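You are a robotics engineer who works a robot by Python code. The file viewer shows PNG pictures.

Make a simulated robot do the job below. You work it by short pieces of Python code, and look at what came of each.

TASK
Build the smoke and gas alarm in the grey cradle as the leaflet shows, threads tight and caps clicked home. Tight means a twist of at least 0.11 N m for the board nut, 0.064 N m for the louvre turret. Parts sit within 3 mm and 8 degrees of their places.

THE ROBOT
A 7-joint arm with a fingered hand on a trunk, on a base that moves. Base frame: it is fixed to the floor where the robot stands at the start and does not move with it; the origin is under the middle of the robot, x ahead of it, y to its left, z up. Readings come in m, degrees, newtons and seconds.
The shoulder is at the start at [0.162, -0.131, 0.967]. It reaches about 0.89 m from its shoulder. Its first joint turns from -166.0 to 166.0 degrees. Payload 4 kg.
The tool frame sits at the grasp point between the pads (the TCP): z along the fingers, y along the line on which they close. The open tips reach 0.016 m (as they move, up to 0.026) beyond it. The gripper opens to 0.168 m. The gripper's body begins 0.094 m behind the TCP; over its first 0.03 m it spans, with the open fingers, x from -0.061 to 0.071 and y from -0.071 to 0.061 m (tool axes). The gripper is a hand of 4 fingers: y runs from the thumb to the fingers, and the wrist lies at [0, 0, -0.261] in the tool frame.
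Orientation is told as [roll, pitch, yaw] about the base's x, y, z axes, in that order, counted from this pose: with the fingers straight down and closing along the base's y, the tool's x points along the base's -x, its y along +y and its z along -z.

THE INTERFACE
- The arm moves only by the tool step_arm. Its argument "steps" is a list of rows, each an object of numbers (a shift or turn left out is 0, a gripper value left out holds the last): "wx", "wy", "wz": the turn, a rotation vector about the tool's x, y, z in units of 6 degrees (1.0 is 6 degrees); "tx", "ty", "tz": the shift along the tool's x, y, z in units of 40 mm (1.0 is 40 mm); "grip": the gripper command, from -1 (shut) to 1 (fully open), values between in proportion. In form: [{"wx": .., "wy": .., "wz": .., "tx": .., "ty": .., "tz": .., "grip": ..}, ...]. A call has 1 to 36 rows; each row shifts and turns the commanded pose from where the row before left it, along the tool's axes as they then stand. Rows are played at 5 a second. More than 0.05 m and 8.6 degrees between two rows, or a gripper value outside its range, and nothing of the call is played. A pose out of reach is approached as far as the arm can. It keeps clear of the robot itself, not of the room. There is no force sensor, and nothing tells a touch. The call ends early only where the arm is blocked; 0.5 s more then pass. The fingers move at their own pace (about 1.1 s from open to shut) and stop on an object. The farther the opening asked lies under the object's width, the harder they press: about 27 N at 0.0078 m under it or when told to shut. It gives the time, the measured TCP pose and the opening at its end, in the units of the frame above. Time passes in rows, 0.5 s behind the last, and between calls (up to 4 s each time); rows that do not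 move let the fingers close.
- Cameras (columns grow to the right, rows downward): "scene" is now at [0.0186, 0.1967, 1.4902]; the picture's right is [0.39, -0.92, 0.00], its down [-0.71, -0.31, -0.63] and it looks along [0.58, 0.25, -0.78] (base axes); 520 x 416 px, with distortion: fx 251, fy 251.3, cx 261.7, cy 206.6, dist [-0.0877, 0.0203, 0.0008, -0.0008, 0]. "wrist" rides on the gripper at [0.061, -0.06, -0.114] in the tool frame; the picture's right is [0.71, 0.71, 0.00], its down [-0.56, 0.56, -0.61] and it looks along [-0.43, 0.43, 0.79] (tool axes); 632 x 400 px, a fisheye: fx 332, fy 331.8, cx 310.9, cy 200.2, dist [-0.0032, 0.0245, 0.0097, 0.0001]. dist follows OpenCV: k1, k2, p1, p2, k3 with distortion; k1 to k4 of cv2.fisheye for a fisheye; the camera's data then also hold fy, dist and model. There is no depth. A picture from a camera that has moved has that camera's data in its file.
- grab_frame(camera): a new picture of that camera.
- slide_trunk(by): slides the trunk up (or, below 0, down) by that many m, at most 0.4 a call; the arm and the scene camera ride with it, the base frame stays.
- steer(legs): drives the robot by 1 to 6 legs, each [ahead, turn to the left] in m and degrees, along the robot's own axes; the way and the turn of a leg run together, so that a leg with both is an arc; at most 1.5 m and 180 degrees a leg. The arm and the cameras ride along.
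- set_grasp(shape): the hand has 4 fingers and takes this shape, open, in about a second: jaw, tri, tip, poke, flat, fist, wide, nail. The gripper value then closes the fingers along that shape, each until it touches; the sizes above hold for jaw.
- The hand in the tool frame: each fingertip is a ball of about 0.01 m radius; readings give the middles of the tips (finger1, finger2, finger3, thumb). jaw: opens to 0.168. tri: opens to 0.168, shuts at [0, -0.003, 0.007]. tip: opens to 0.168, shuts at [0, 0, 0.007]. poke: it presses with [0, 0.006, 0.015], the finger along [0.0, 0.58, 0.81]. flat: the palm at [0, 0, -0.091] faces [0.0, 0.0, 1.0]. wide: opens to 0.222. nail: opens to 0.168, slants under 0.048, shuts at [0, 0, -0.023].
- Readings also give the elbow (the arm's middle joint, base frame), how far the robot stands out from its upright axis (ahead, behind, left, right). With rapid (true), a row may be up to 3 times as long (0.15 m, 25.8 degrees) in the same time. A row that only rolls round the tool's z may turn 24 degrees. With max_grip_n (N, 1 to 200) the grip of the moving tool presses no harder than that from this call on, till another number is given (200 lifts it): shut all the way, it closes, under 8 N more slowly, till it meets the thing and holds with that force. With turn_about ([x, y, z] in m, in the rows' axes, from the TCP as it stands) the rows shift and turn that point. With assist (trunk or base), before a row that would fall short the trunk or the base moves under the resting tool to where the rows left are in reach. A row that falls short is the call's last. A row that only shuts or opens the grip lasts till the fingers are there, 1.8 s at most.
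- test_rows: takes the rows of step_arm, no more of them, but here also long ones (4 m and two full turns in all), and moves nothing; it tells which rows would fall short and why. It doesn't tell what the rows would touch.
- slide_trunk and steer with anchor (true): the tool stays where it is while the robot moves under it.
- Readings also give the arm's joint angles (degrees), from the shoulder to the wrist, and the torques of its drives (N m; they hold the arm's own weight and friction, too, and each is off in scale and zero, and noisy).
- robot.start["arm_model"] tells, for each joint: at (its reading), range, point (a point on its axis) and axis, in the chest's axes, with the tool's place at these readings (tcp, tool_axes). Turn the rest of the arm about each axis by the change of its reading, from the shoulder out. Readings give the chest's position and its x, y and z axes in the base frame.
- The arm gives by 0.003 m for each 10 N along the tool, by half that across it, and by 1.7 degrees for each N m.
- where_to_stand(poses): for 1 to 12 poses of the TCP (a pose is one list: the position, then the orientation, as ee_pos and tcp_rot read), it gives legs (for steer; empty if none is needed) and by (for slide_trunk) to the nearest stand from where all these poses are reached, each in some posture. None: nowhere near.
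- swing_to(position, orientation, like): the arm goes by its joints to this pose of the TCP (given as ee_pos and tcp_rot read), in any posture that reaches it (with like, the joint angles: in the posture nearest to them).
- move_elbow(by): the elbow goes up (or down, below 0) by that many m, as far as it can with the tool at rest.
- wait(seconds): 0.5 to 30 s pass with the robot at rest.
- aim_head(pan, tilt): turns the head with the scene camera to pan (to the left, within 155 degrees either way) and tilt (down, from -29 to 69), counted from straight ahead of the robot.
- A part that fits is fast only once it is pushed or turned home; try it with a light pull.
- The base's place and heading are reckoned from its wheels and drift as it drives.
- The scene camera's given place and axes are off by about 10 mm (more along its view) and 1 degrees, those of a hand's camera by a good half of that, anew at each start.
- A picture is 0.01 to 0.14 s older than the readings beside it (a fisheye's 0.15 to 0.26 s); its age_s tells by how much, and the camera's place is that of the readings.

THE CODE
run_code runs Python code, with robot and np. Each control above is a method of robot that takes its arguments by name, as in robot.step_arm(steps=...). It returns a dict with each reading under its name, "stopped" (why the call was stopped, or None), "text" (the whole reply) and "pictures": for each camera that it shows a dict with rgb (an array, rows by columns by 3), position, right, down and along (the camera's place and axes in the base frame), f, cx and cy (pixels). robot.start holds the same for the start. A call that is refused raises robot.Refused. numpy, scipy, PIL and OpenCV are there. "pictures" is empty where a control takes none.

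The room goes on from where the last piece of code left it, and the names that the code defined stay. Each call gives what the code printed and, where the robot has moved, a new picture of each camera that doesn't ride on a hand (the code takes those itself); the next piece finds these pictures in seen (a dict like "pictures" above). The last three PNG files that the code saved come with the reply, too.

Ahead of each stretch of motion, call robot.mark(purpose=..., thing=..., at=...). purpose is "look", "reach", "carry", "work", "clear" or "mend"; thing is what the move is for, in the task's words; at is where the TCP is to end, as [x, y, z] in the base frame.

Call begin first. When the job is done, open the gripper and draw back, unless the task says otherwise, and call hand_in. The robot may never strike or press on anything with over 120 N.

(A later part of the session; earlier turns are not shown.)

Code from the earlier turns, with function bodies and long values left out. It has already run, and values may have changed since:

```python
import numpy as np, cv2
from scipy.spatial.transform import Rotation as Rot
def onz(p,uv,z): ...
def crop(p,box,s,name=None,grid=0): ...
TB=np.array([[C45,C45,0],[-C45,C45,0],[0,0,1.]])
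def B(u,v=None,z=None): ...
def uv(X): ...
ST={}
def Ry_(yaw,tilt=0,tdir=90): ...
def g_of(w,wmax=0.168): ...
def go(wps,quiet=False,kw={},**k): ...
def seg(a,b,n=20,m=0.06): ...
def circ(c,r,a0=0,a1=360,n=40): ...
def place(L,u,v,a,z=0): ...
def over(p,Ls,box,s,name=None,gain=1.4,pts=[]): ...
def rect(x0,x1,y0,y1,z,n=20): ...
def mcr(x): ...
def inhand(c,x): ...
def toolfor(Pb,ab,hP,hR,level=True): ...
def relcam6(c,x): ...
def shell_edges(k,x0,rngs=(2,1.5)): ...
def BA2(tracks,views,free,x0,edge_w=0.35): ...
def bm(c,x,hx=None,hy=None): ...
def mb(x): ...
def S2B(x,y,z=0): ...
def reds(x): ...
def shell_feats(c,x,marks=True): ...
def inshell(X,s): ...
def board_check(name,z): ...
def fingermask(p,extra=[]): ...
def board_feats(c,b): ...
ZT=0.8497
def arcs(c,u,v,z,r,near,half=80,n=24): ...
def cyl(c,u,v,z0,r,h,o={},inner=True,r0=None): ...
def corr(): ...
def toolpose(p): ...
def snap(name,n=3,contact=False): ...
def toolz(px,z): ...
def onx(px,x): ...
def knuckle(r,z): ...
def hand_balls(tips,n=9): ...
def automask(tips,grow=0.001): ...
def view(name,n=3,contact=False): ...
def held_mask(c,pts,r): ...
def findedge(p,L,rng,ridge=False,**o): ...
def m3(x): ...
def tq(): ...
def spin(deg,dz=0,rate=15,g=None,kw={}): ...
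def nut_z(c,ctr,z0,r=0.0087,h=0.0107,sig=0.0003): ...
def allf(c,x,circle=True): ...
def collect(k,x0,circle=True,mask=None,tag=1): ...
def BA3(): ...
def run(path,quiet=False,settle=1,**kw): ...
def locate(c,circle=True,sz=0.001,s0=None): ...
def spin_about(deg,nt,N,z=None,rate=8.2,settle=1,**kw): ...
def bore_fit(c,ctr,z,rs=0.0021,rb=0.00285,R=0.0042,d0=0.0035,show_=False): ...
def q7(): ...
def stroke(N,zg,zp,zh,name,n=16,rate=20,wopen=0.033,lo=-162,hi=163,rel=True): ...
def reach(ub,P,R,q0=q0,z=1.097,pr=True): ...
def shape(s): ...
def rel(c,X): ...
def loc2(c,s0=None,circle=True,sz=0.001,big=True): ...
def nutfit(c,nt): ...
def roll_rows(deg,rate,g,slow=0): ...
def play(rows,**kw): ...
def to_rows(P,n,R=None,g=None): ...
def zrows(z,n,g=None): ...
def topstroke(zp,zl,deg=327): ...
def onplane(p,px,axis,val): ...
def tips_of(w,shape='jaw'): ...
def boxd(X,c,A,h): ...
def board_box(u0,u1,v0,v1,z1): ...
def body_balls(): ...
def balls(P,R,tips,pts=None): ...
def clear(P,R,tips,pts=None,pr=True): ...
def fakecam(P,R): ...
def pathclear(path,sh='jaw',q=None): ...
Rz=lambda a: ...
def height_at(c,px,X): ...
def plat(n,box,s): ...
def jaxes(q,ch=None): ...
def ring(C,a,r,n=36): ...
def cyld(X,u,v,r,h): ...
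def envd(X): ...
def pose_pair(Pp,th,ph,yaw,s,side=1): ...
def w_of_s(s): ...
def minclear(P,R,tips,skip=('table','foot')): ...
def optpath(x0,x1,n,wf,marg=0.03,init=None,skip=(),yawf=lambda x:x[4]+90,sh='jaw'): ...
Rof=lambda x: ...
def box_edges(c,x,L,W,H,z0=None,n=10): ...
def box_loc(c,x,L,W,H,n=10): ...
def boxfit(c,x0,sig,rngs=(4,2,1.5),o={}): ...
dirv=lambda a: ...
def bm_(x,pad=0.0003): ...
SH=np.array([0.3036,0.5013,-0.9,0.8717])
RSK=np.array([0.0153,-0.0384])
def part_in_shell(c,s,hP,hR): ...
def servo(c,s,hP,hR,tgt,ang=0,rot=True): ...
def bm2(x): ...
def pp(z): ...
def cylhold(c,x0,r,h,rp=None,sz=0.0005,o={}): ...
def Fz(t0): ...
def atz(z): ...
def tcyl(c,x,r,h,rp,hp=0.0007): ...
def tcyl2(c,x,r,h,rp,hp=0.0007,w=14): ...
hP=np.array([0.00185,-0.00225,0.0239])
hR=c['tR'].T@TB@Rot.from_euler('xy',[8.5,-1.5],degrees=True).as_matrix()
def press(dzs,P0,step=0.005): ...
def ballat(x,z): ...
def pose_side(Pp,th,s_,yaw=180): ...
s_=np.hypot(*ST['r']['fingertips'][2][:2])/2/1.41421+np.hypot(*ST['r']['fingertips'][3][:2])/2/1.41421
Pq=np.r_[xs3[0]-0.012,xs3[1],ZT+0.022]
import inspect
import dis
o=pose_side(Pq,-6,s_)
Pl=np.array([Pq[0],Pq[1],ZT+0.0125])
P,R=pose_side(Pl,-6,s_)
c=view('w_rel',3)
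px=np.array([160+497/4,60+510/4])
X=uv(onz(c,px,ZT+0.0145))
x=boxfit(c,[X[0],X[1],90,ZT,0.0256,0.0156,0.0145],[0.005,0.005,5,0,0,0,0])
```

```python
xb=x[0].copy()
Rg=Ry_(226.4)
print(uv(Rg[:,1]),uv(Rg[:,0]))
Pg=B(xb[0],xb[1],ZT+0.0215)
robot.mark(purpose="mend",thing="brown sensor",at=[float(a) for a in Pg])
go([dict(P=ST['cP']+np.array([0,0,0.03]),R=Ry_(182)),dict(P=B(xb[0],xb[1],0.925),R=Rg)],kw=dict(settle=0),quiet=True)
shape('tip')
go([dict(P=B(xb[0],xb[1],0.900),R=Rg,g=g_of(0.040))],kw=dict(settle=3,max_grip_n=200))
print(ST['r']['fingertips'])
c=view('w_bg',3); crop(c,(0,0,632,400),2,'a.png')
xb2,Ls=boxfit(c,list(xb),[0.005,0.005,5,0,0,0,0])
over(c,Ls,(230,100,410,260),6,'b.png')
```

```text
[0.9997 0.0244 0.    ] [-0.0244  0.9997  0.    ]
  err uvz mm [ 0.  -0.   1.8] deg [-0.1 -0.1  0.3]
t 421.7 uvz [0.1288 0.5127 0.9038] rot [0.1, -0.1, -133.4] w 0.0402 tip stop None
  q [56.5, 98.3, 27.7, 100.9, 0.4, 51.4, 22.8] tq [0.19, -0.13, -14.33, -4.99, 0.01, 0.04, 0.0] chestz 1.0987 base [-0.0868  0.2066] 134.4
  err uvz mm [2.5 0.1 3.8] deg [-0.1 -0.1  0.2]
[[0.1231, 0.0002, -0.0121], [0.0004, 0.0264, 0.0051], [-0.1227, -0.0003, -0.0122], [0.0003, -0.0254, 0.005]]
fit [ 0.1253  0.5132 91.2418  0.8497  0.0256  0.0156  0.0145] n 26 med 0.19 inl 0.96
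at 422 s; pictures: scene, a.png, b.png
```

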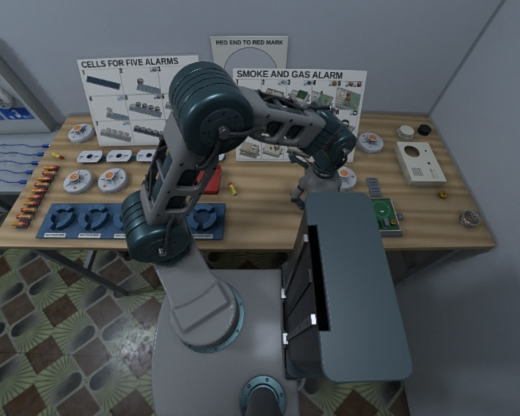

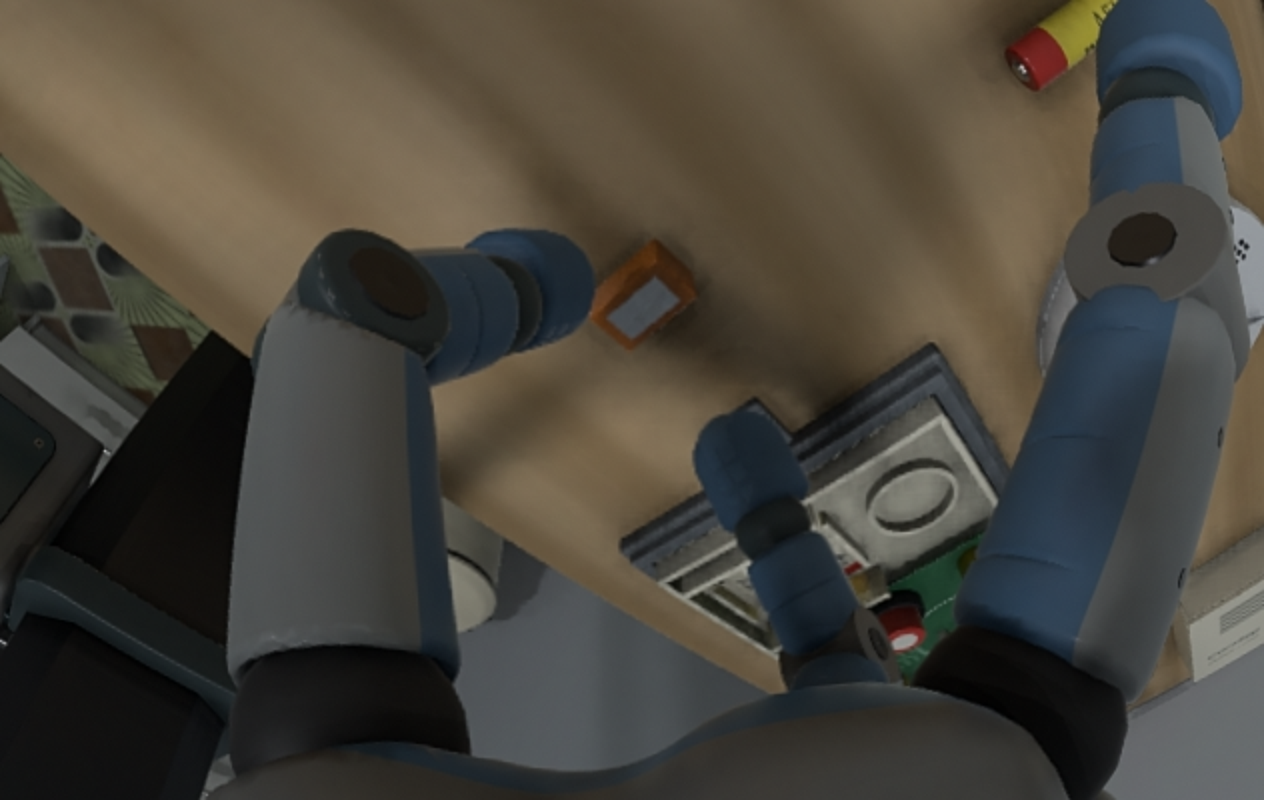

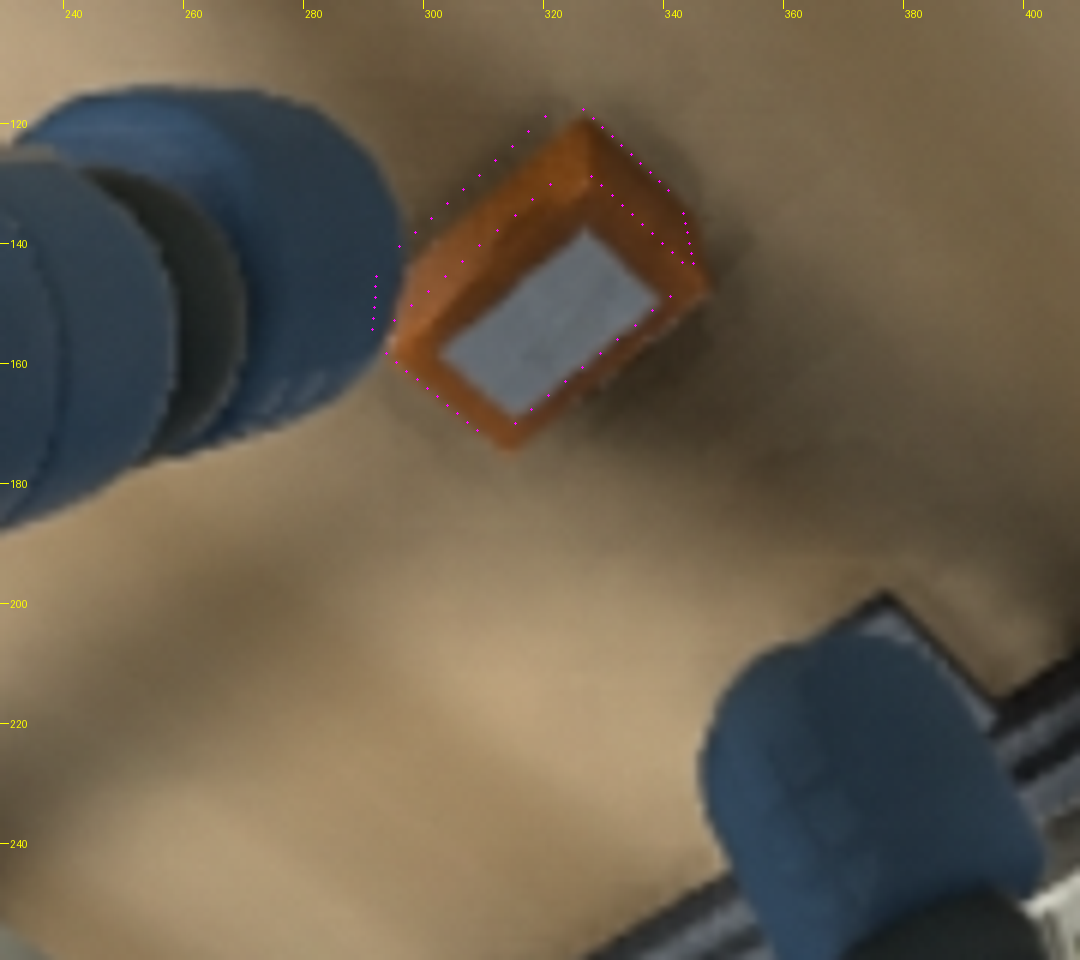

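```python
x0=list(xb); x0[0]+=0.001
xb2,Ls=boxfit(c,x0,[0.005,0.005,5,0,0,0,0],rngs=(2,1.5,1.5))
over(c,Ls,(270,100,370,190),10,'b.png')
print(uv(c['tP']),uv(ST['P']))
```

```text
fit [ 0.1276  0.5133 91.3597  0.8497  0.0256  0.0156  0.0145] n 38 med 0.18 inl 0.95
[0.1277 0.5129 0.9039] [0.1288 0.5127 0.9038]
at 422 s; pictures: b.png
```

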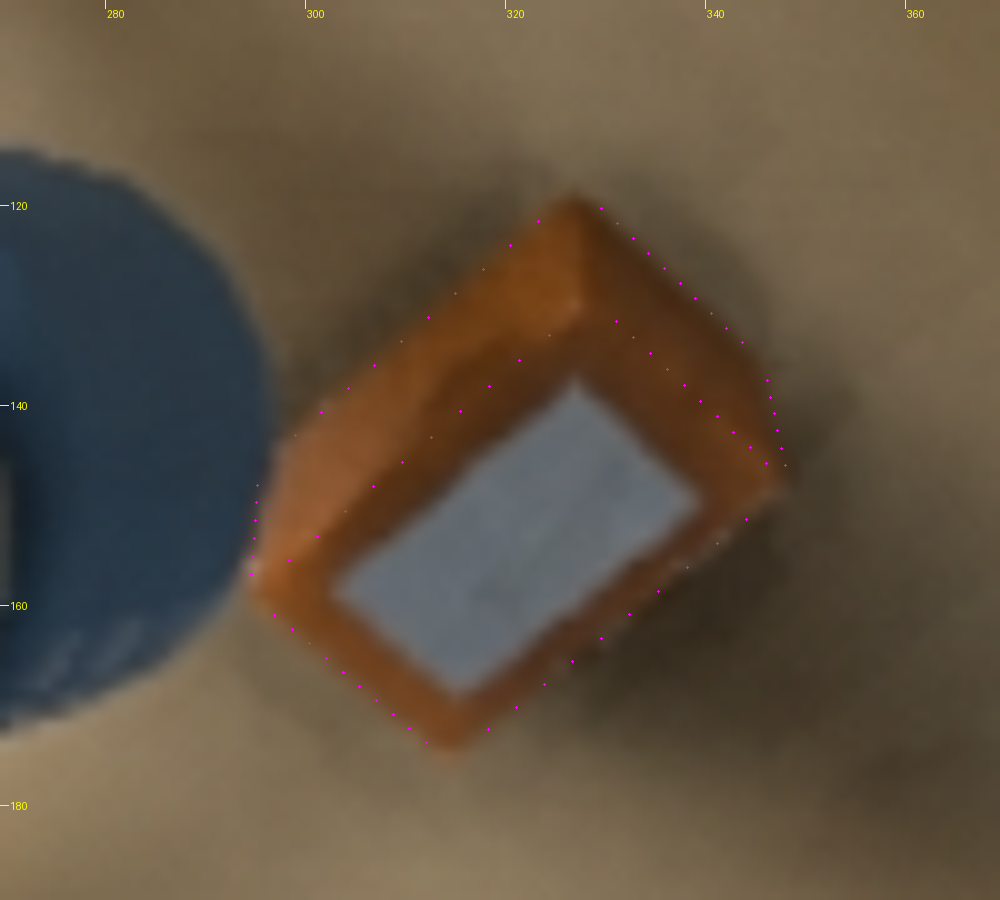

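```python
print(uv(onz(c,np.array([510,35.]),ZT+0.007)), uv(onz(c,np.array([545,10.]),ZT+0.007)))
Pc=ST['cP'].copy()
Pg=B(0.1266,0.5131,0.8685)
robot.mark(purpose="mend",thing="brown sensor",at=[float(a) for a in Pg])
go([dict(P=Pg,R=Rg,g=g_of(0.028),step=0.015)],kw=dict(settle=1))
print(ST['r']['fingertips'])
c=view('w_bg2',2); crop(c,(160,60,480,300),4,'a.png')
```

```text
[0.1433 0.6356 0.8567] [0.1438 0.662  0.8567]
t 423.0 uvz [0.1273 0.5139 0.8717] rot [0.1, -0.1, -133.4] w 0.0285 tip stop None
  q [56.4, 98.3, 31.7, 101.8, 0.4, 46.4, 22.9] tq [0.0, 0.11, -14.96, -4.51, -0.08, 0.01, -0.01] chestz 1.0987 base [-0.0868  0.2066] 134.4
  err uvz mm [0.7 0.8 3.2] deg [-0.1 -0.1  0.2]
[[0.1245, 0.0, -0.0131], [-0.0001, 0.0244, 0.0069], [-0.1238, -0.0002, -0.0123], [0.0, -0.0239, 0.0071]]
at 423 s; pictures: scene, a.png
```

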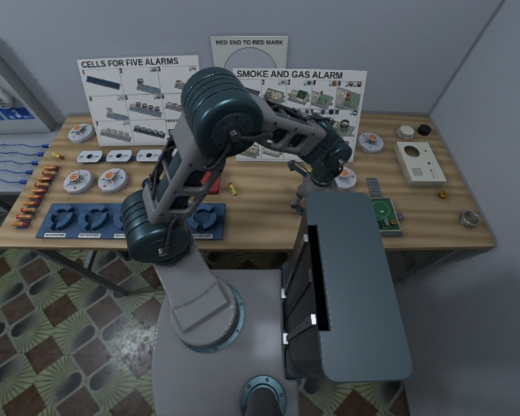

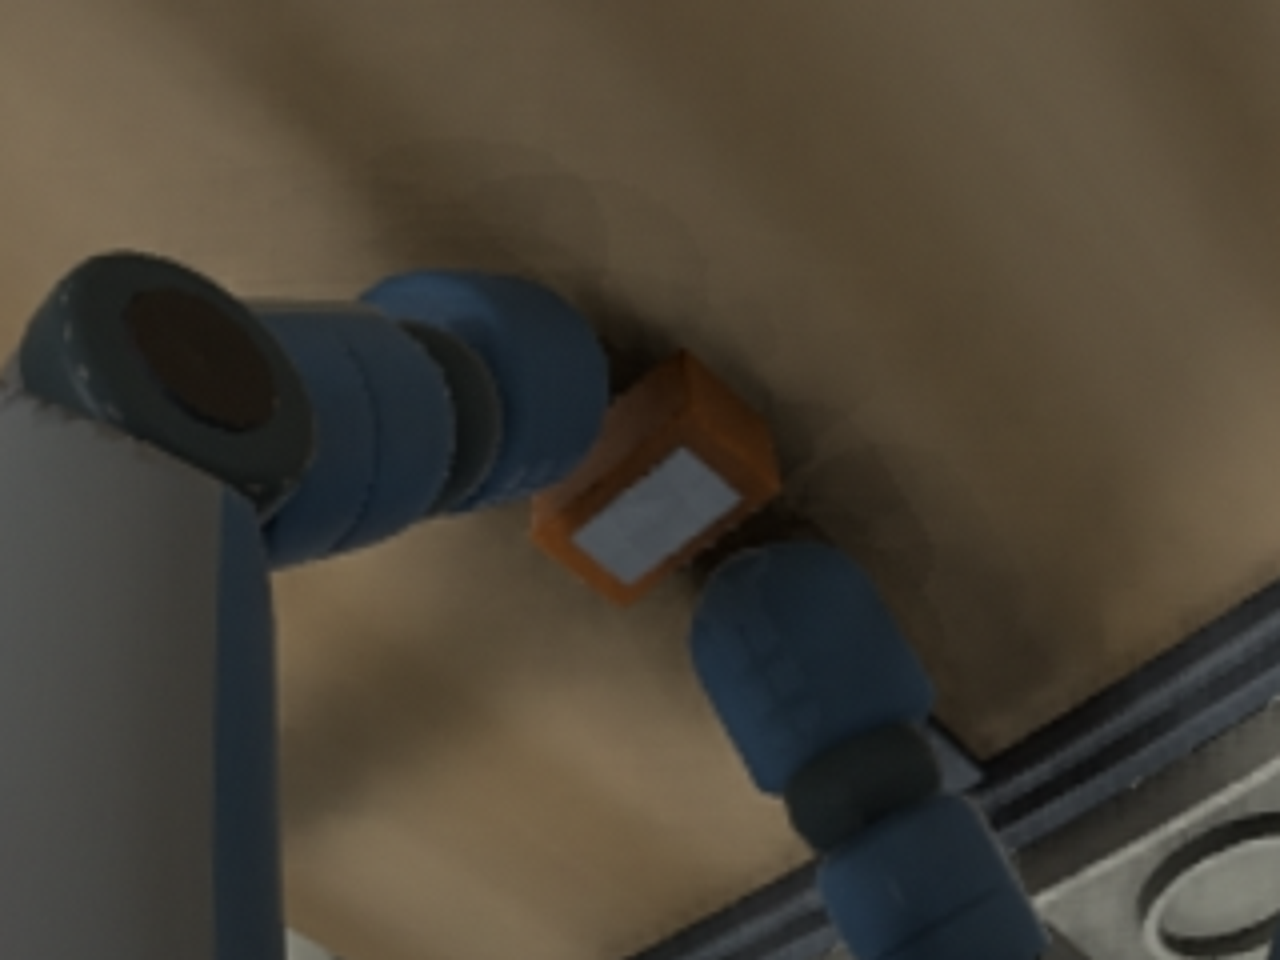

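```python
go([dict(P=ST['cP']+np.array([0,0,-0.001])+B(0.0002,-0.0004,0))],kw=dict(settle=0),quiet=True)
play([dict(grip=-1),dict(),dict(),dict()],max_grip_n=9)
print(ST['r']['grip_width'])
c0=view('w_bg3',2); crop(c0,(160,60,480,300),4,'a.png')
```

```text
err uvz mm [ 0.1 -0.4  2.5] deg [-0.1 -0.1  0.2]
t 425.8 q7 22.8 P [0.127  0.5124 0.87  ] err [ 0.2 -0.3  2.5] tq [0.35, -0.29, -14.86, -4.64, 0.03, 0.04, 0.01] tips [[100, 0, 3], [0, 14, 6], [-100, 1, 3], [0, -16, 6]]
0.0131
at 426 s; pictures: scene, a.png
```

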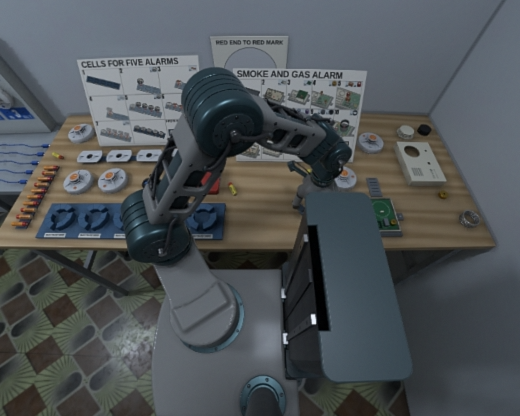

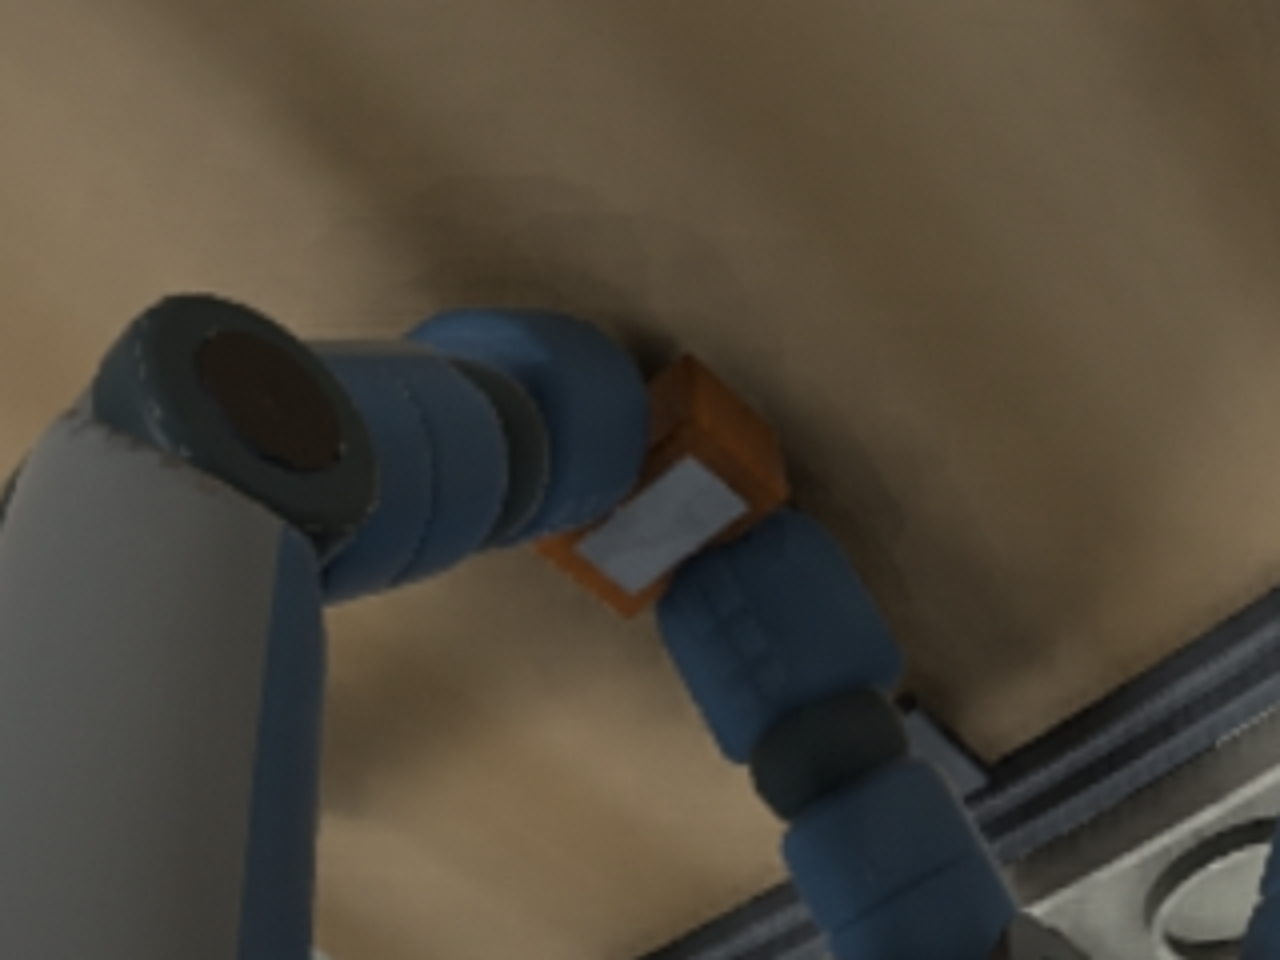

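```python
xb3,Ls=boxfit(c0,list(xb2),[0.005,0.005,5,0,0,0,0],rngs=(2,1.5,1.5))
over(c0,Ls,(270,130,380,230),10,'b.png')
hP,hR=inhand(c0,xb3[:4]); print(hP,hR)
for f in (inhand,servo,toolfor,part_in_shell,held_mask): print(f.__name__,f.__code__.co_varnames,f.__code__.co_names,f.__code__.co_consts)
print(SH, toolfor(S2B(RSK[0],RSK[1],0.012),SH[2]+180,hP,hR), toolfor(S2B(RSK[0],RSK[1],0.012),SH[2],hP,hR))
```

```text
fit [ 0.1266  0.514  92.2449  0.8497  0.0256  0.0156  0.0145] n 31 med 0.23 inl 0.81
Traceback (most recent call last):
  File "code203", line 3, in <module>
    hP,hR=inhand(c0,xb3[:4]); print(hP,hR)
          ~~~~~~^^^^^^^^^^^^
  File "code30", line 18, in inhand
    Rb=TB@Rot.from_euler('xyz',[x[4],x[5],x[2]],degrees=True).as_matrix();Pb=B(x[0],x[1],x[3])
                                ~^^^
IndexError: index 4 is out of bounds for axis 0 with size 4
at 426 s; pictures: b.png
```

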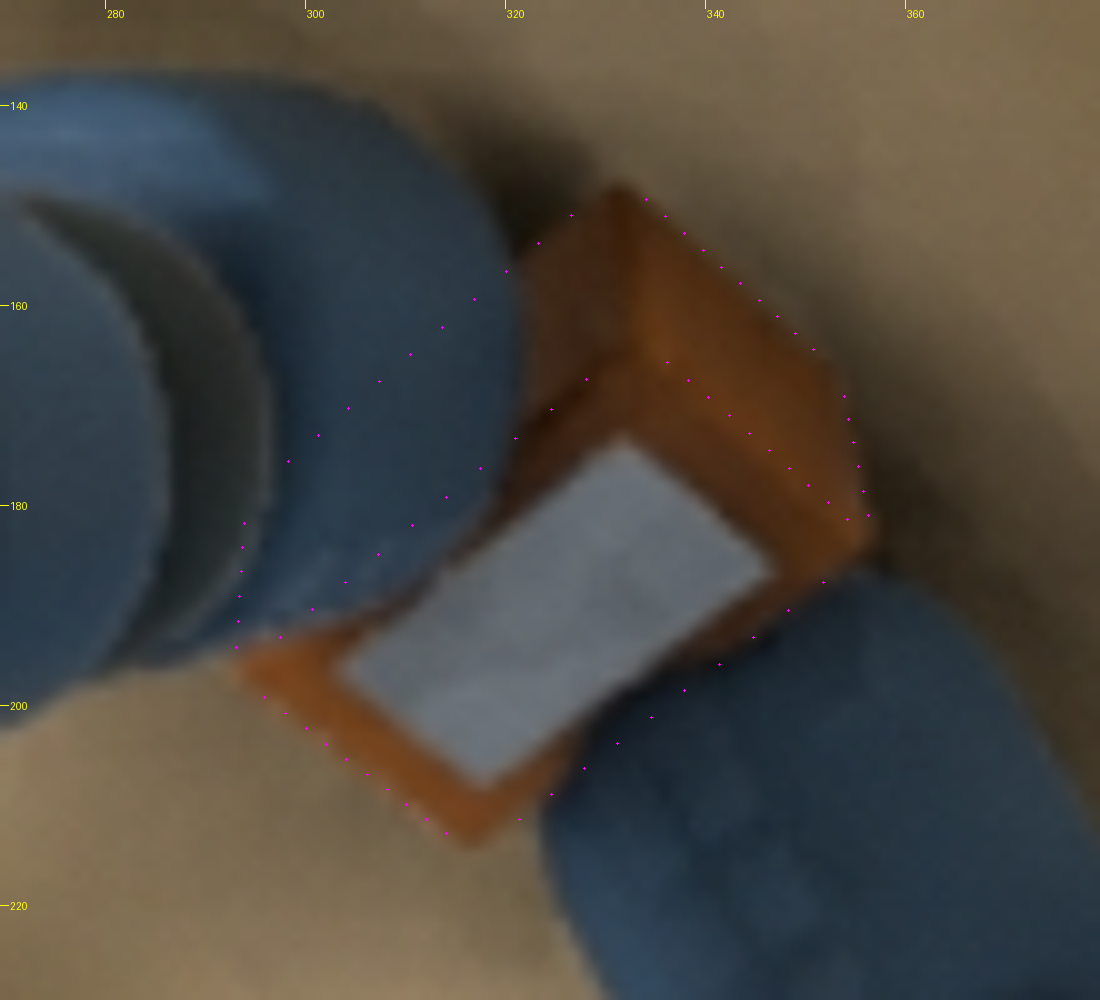

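```python
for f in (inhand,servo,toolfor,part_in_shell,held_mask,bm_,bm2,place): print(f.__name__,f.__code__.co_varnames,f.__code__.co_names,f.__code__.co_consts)
hP,hR=inhand(c0,[xb3[0],xb3[1],xb3[2],ZT,0,0]); print(hP,hR)
for a in (0,180):
    P,R=toolfor(S2B(RSK[0],RSK[1],0.012),SH[2]+a,hP,hR); print(a,uv(P),np.degrees(np.arctan2(R[1,1],R[0,1]))-90)
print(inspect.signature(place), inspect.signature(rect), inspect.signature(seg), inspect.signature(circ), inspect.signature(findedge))
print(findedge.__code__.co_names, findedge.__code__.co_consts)
```

```text
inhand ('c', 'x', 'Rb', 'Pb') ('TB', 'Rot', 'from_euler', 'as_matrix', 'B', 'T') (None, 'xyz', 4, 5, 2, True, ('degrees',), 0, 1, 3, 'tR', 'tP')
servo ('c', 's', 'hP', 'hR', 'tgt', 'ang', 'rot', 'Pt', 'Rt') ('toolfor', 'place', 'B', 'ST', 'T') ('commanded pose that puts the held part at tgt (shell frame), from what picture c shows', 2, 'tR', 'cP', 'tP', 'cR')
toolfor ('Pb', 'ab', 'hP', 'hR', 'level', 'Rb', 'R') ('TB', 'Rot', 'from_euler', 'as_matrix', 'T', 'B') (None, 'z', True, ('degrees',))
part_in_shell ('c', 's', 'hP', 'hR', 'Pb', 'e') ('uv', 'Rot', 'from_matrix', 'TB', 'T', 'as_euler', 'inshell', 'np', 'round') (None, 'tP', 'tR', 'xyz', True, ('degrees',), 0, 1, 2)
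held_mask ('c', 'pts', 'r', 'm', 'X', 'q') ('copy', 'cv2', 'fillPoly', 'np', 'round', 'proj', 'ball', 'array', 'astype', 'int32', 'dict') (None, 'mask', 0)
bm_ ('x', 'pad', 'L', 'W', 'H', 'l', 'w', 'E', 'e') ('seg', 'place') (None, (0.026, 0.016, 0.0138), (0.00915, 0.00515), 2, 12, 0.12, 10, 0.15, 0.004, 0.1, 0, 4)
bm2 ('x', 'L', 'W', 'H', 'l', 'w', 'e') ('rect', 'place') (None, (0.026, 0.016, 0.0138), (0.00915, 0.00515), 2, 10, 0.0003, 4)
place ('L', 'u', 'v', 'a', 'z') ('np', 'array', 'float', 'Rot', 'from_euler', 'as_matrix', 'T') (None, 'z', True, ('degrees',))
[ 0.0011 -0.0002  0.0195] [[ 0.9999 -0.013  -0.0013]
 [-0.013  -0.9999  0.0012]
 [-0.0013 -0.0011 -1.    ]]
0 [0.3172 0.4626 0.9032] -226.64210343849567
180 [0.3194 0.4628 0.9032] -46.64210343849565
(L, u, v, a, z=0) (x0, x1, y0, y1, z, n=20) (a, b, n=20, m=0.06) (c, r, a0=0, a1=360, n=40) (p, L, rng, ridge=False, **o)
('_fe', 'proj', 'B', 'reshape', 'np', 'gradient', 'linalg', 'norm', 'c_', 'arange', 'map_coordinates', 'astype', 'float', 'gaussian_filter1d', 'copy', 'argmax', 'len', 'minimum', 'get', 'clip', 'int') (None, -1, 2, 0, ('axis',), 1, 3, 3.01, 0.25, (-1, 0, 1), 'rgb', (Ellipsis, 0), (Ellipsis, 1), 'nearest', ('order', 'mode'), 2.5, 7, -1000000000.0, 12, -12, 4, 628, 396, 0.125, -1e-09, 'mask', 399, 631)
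at 426 s; pictures: none, as the robot has not moved
```

```python
P,R=toolfor(S2B(RSK[0],RSK[1],0.010),SH[2]+180,hP,hR)
R=Ry_(-46.4)
Ph=P+np.array([0,0,-0.002])
robot.mark(purpose="carry",thing="brown sensor",at=[float(a) for a in Ph+np.array([0,0,-0.012])])
P0=ST['cP'].copy()
go([dict(P=P0+np.array([0,0,0.02]),step=0.012),dict(P=P0+np.array([0,0,0.052])+B(0.02,0,0),R=Ry_(235)),dict(P=Ph+np.array([0,0,0.02]),R=R),dict(P=Ph,R=R,step=0.012)],kw=dict(settle=2))
c=view('w_bh',4); crop(c,(0,0,632,400),2,'a.png'); print(ST['r']['fingertips'])
```

```text
t 429.9 uvz [0.321  0.4634 0.9024] rot [-0.2, -0.2, -46.7] w 0.0131 tip stop None
  q [84.9, 83.8, 46.4, 69.6, 0.4, 63.9, -78.0] tq [-0.09, 0.14, -18.25, -5.32, 0.07, -0.03, 0.01] chestz 1.1008 base [-0.0868  0.2066] 134.4
  err uvz mm [1.5 0.6 3.2] deg [-0.21 -0.19 -0.3 ]
[[0.099, -0.0003, 0.0051], [-0.0002, 0.0144, 0.0063], [-0.0991, 0.0004, 0.0046], [-0.0002, -0.016, 0.0062]]
at 430 s; pictures: scene, a.png
```

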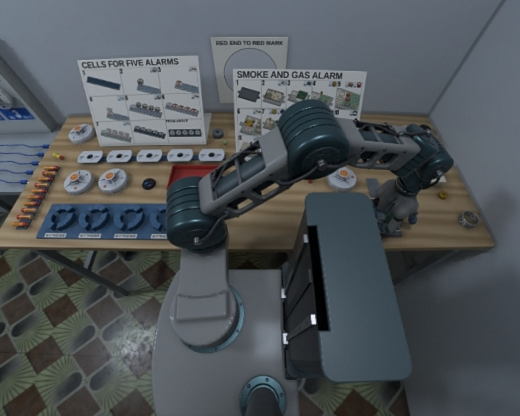

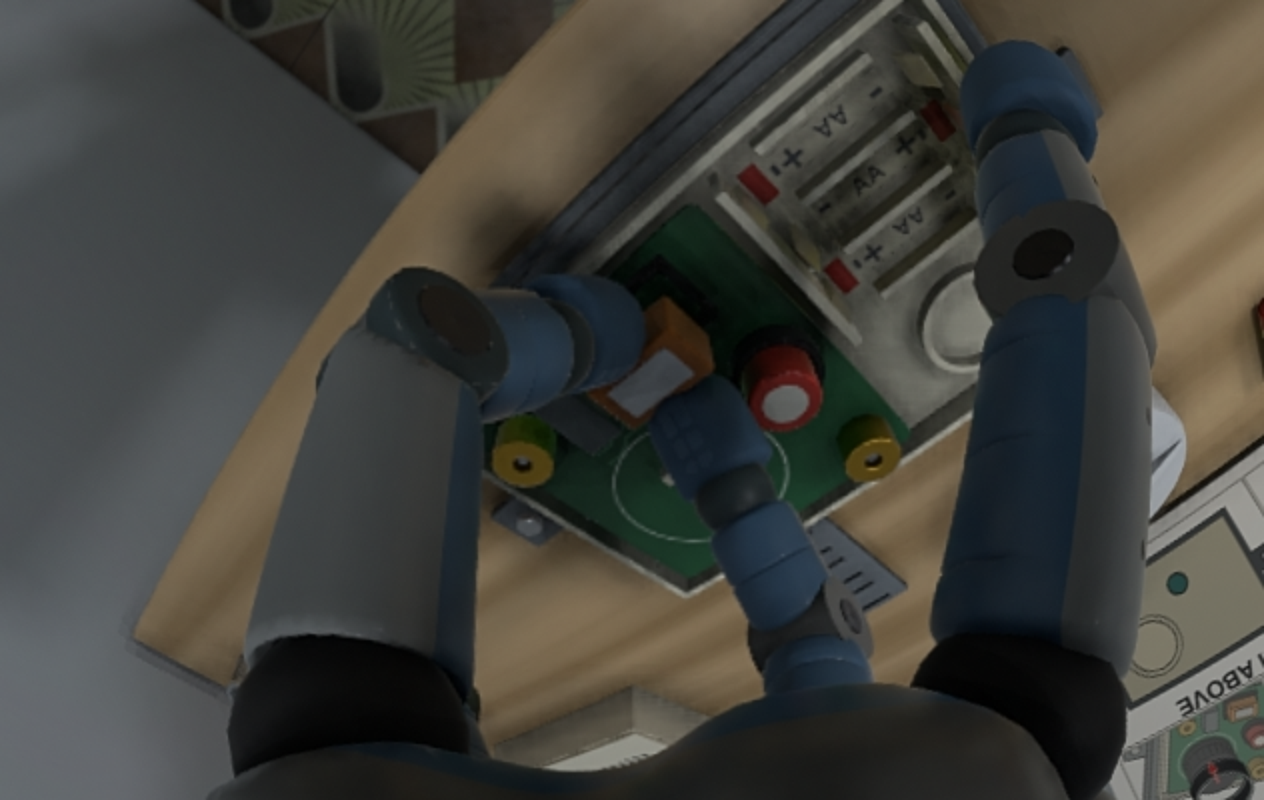

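```python
Pb=uv(c['tP']+c['tR']@hP)
cm=held_mask(c,[B(*Pb)+np.array([0,0,0.007])],0.017)
s=loc2(cm); print(s)
print(part_in_shell(c,s,hP,hR))
e=Rot.from_matrix(TB.T@c['tR']@hR).as_euler('xyz',degrees=True); print(e)
xh,Ls=boxfit(c,[Pb[0],Pb[1],e[2],Pb[2],0.0256,0.0156,0.0145],[0.005,0.005,5,0.0005,0,0,0],rngs=(2,1.5,1.5))
print(inshell(np.array([xh[0],xh[1],xh[3]]),s))
def srect(cx,cy,lx,ly,z,s,n=12): return [place(e_,s[0],s[1],s[2],s[3]) for e_ in rect(cx-lx/2,cx+lx/2,cy-ly/2,cy+ly/2,z,n)]
over(c,Ls+srect(RSK[0],RSK[1],0.0268,0.0168,0.0025,s)+srect(RSK[0],RSK[1],0.0308,0.0208,0.0025,s),(280,110,390,225),9,'b.png',gain=2.5)
```

```text
fit [ 0.3042  0.5004 -0.6211  0.8724] n 144 med 0.15 inl 0.97
[ 0.3042  0.5004 -0.6211  0.8724]
(array([ 0.0158, -0.0373,  0.0107]), array([  0.21,   0.15, 179.6 ]))
[  0.2139   0.1503 178.9816]
fit [  0.3192   0.4624 177.7655   0.8841   0.0256   0.0156   0.0145] n 27 med 0.19 inl 1.0
[ 0.0154 -0.0378  0.0116]
at 430 s; pictures: b.png
```

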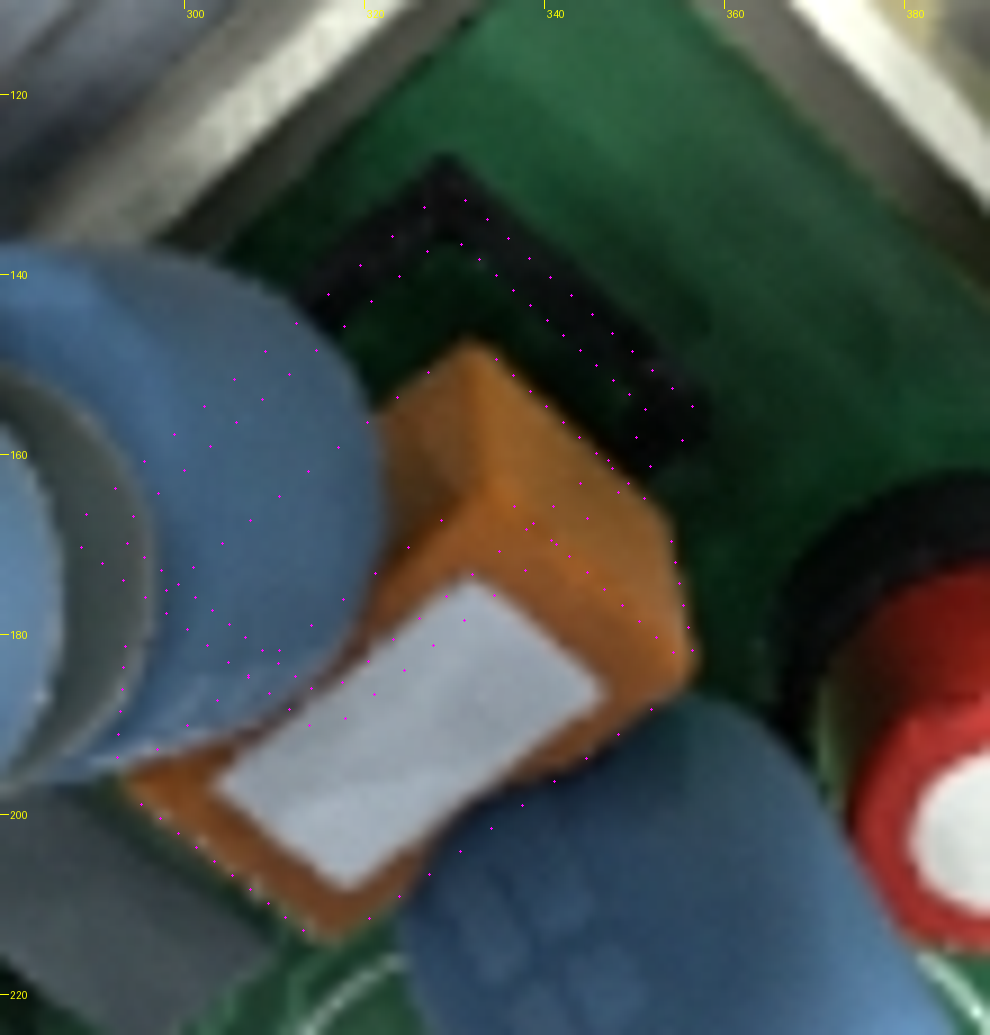

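```python
def Rsh(s): return TB@Rot.from_euler('z',s[2],degrees=True).as_matrix()
def nudge(c,s,d,rot=(0,0,0),pivot=None):
    """commanded pose shifted by d (shell axes), turned by rot (rotvec deg, shell axes) about pivot (base point, measured frame)"""
    Rs=Rsh(s); dR=Rot.from_rotvec(Rs@np.array(rot,float),degrees=True).as_matrix()
    piv=c['tP'] if pivot is None else pivot
    dP=Rs@np.array(d,float)+ (dR@(c['tP']-piv)+piv-c['tP'])
    return ST['cP']+dP, dR@ST['cR']
piv=c['tP']+c['tR']@hP
P,R=nudge(c,s,(-0.0003,-0.0008,-0.0065),(0,2.2,0.8),piv)
go([dict(P=P,R=R,step=0.005)],kw=dict(settle=2))
c=view('w_bh2',4)
Pb=uv(c['tP']+c['tR']@hP)
cm=held_mask(c,[B(*Pb)+np.array([0,0,0.007])],0.017)
s=loc2(cm); print(part_in_shell(c,s,hP,hR))
def boxL(c,hP,hR,dims=(0.0256,0.0156,0.0145)):
    l,w,h=dims; E=rect(-l/2,l/2,-w/2,w/2,0,10)+rect(-l/2,l/2,-w/2,w/2,h,10)
    return [np.array([uv(c['tP']+c['tR']@(hP+hR@p)) for p in e_]) for e_ in E]
over(c,boxL(c,hP,hR)+srect(RSK[0],RSK[1],0.0268,0.0168,0.0025,s)+srect(RSK[0],RSK[1],0.0308,0.0208,0.0025,s),(280,110,390,225),9,'b.png',gain=2.5)
crop(c,(0,0,632,400),2,'a.png')
```

```text
t 430.9 uvz [0.3207 0.4622 0.8962] rot [-0.2, 2.1, -46.0] w 0.0131 tip stop None
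  q [87.2, 82.0, 47.9, 68.3, -0.5, 65.9, -78.3] tq [0.21, 0.18, -18.44, -5.41, -0.03, 0.04, -0.03] chestz 1.1009 base [-0.0868  0.2066] 134.4
  err uvz mm [0.8 0.2 3.6] deg [-0.19 -0.1  -0.39]
fit [ 0.3038  0.4999 -0.6367  0.8728] n 134 med 0.17 inl 0.99
(array([ 0.0151, -0.0387,  0.0041]), array([  0.24,  -2.19, 180.4 ]))
at 431 s; pictures: scene, b.png, a.png
```

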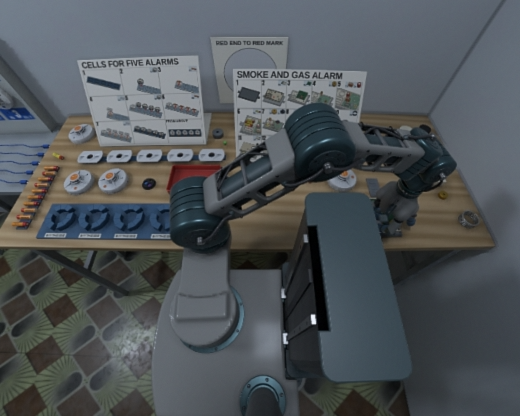

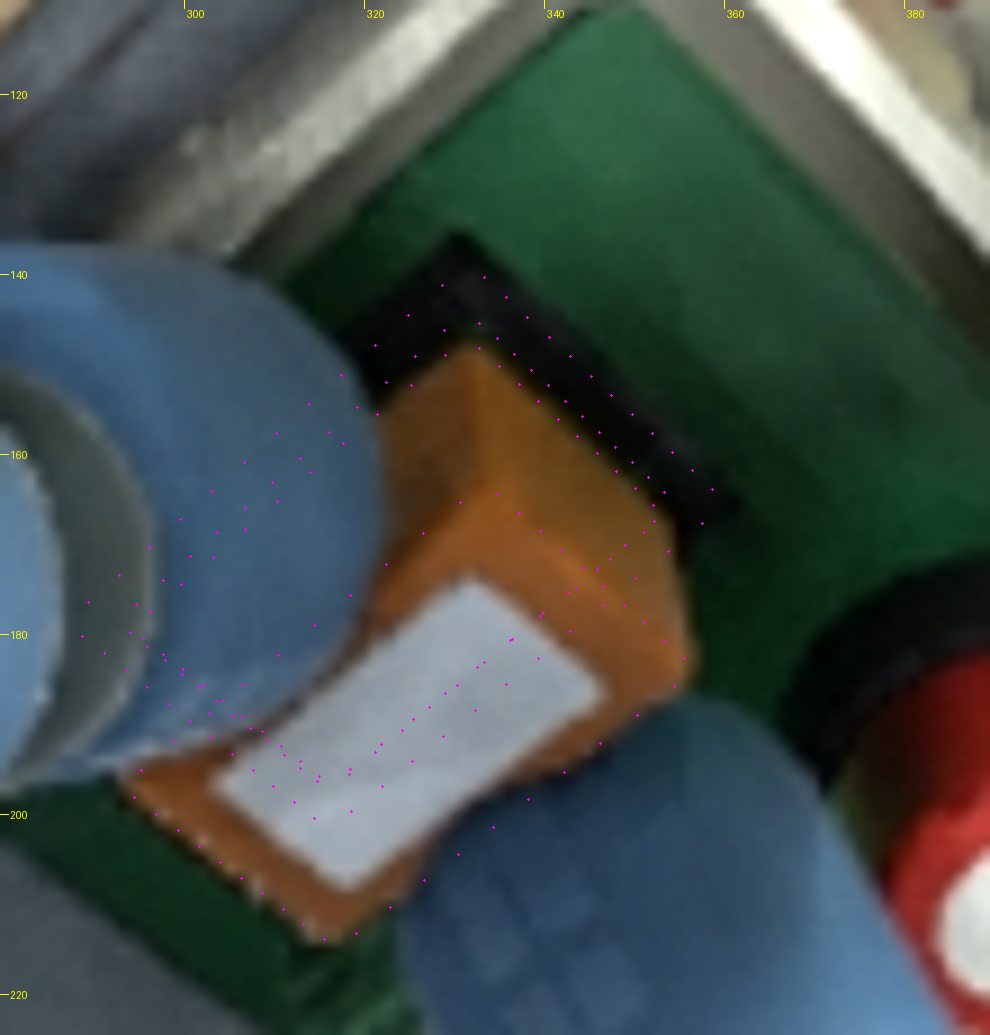

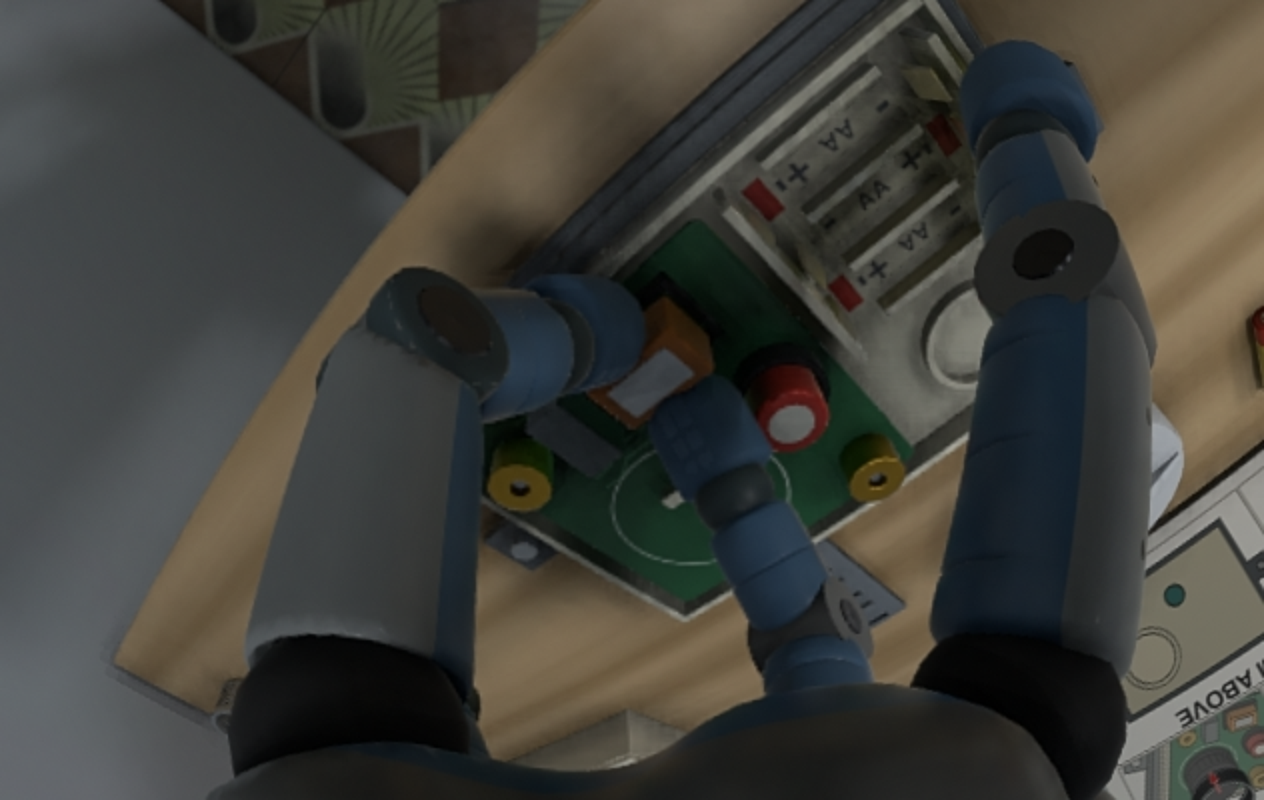

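```python
t0=np.array(ST['r']['joint torques'])
P,R=nudge(c,s,(0.0002,0.0002,-0.0062))
go([dict(P=P,R=R,step=0.003)],kw=dict(settle=2))
print(Fz(t0), ST['r']['fingertips'])
c=view('w_bh3',4)
Pb=uv(c['tP']+c['tR']@hP)
cm=held_mask(c,[B(*Pb)+np.array([0,0,0.007])],0.017)
s=loc2(cm); print(part_in_shell(c,s,hP,hR))
over(c,boxL(c,hP,hR)+srect(RSK[0],RSK[1],0.0268,0.0168,0.0025,s),(280,110,390,225),9,'b.png',gain=2.5)
```

```text
t 432.2 uvz [0.3208 0.462  0.8915] rot [-0.3, 2.0, -46.1] w 0.0137 tip stop None
  q [87.1, 81.9, 48.3, 68.3, -0.3, 65.5, -78.3] tq [0.17, -0.2, -15.74, -4.36, 0.02, -0.15, -0.04] chestz 1.1009 base [-0.0868  0.2066] 134.4
  err uvz mm [ 0.8 -0.2  5.1] deg [-0.29 -0.2  -0.49]
[-0.6 -0.3  5.5] [[0.099, -0.0003, 0.0051], [-0.0003, 0.0148, 0.007], [-0.0991, 0.0004, 0.0046], [-0.0005, -0.0152, 0.0048]]
fit [ 0.3038  0.4996 -0.5849  0.8712] n 134 med 0.19 inl 0.99
(array([ 0.0153, -0.0382,  0.0014]), array([  0.32,  -2.12, 180.34]))
at 432 s; pictures: scene, b.png
```

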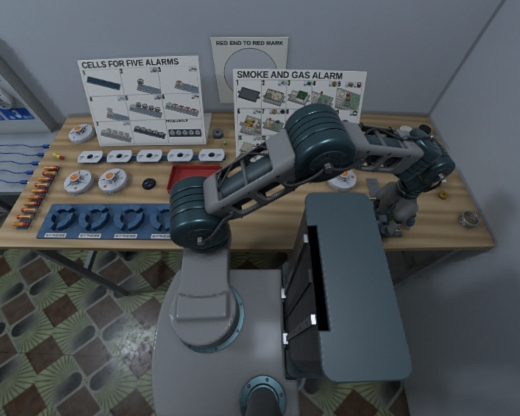

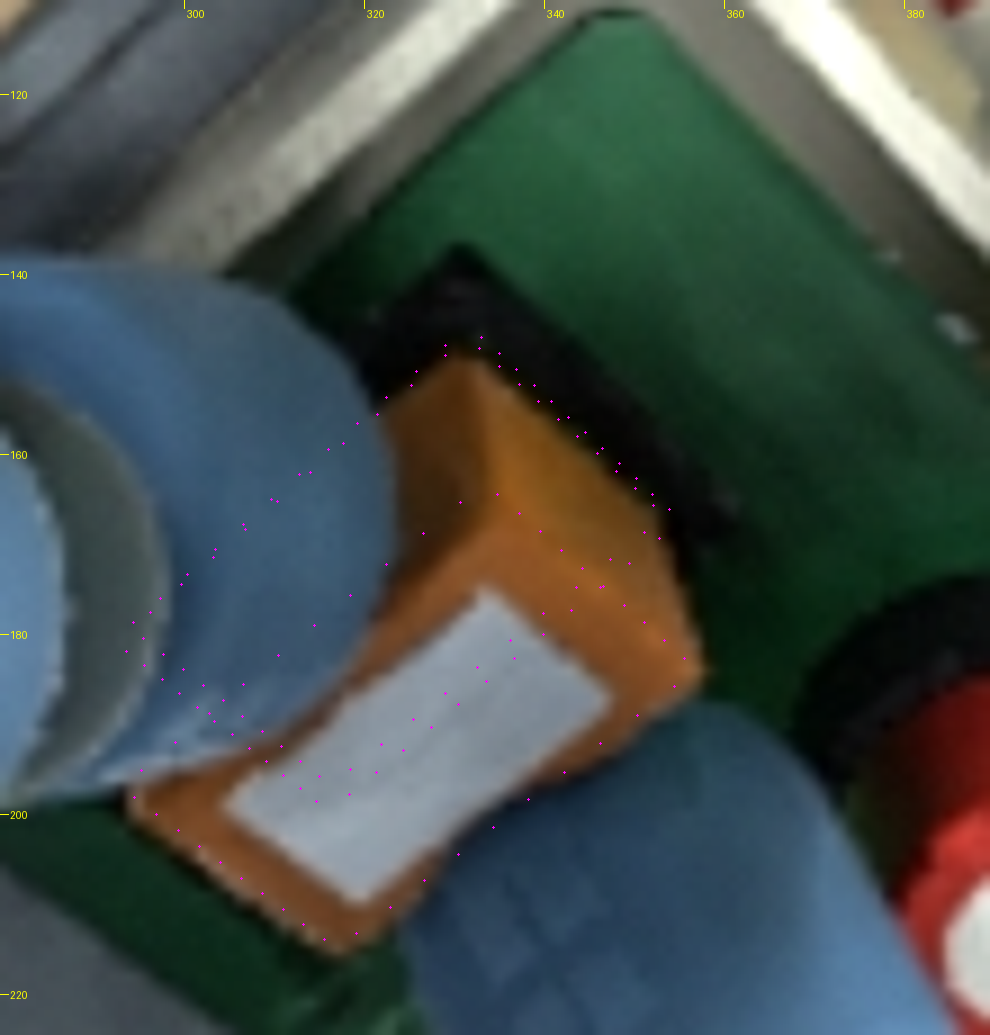

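```python
robot.mark(purpose="mend",thing="brown sensor",at=[float(a) for a in ST['cP']])
P,R=nudge(c,s,(0.0,0.0008,0.0042))
go([dict(P=P,R=R,step=0.004)],kw=dict(settle=2))
print(Fz(t0), ST['r']['fingertips'])
c=view('w_bh4',4)
Pb=uv(c['tP']+c['tR']@hP)
cm=held_mask(c,[B(*Pb)+np.array([0,0,0.007])],0.017)
s=loc2(cm); print(part_in_shell(c,s,hP,hR))
over(c,boxL(c,hP,hR)+srect(RSK[0],RSK[1],0.0268,0.0168,0.0025,s),(280,110,390,225),9,'b.png',gain=2.5)
q=dict(c); q['rgb']=np.clip(c['rgb']*6,0,255); crop(q,(305,120,370,185),14,'a.png',grid=10)
```

```text
t 433.3 uvz [0.3209 0.4616 0.8946] rot [-0.2, 2.1, -46.1] w 0.0135 tip stop None
  q [87.2, 81.9, 48.1, 68.3, -0.5, 65.7, -78.3] tq [0.41, 0.1, -18.11, -5.61, -0.05, 0.05, 0.0] chestz 1.1008 base [-0.0868  0.2066] 134.4
  err uvz mm [ 0.8 -1.4  4. ] deg [-0.19 -0.1  -0.49]
[-0.2 -0.   0.2] [[0.0968, -0.0008, 0.0055], [0.0002, 0.0147, 0.0061], [-0.0983, -0.0003, 0.0048], [0.0002, -0.0149, 0.0063]]
fit [ 0.3044  0.5003 -0.6176  0.872 ] n 127 med 0.16 inl 1.0
(array([ 0.0153, -0.0382,  0.003 ]), array([  0.21,  -2.12, 180.32]))
at 433 s; pictures: scene, b.png, a.png
```

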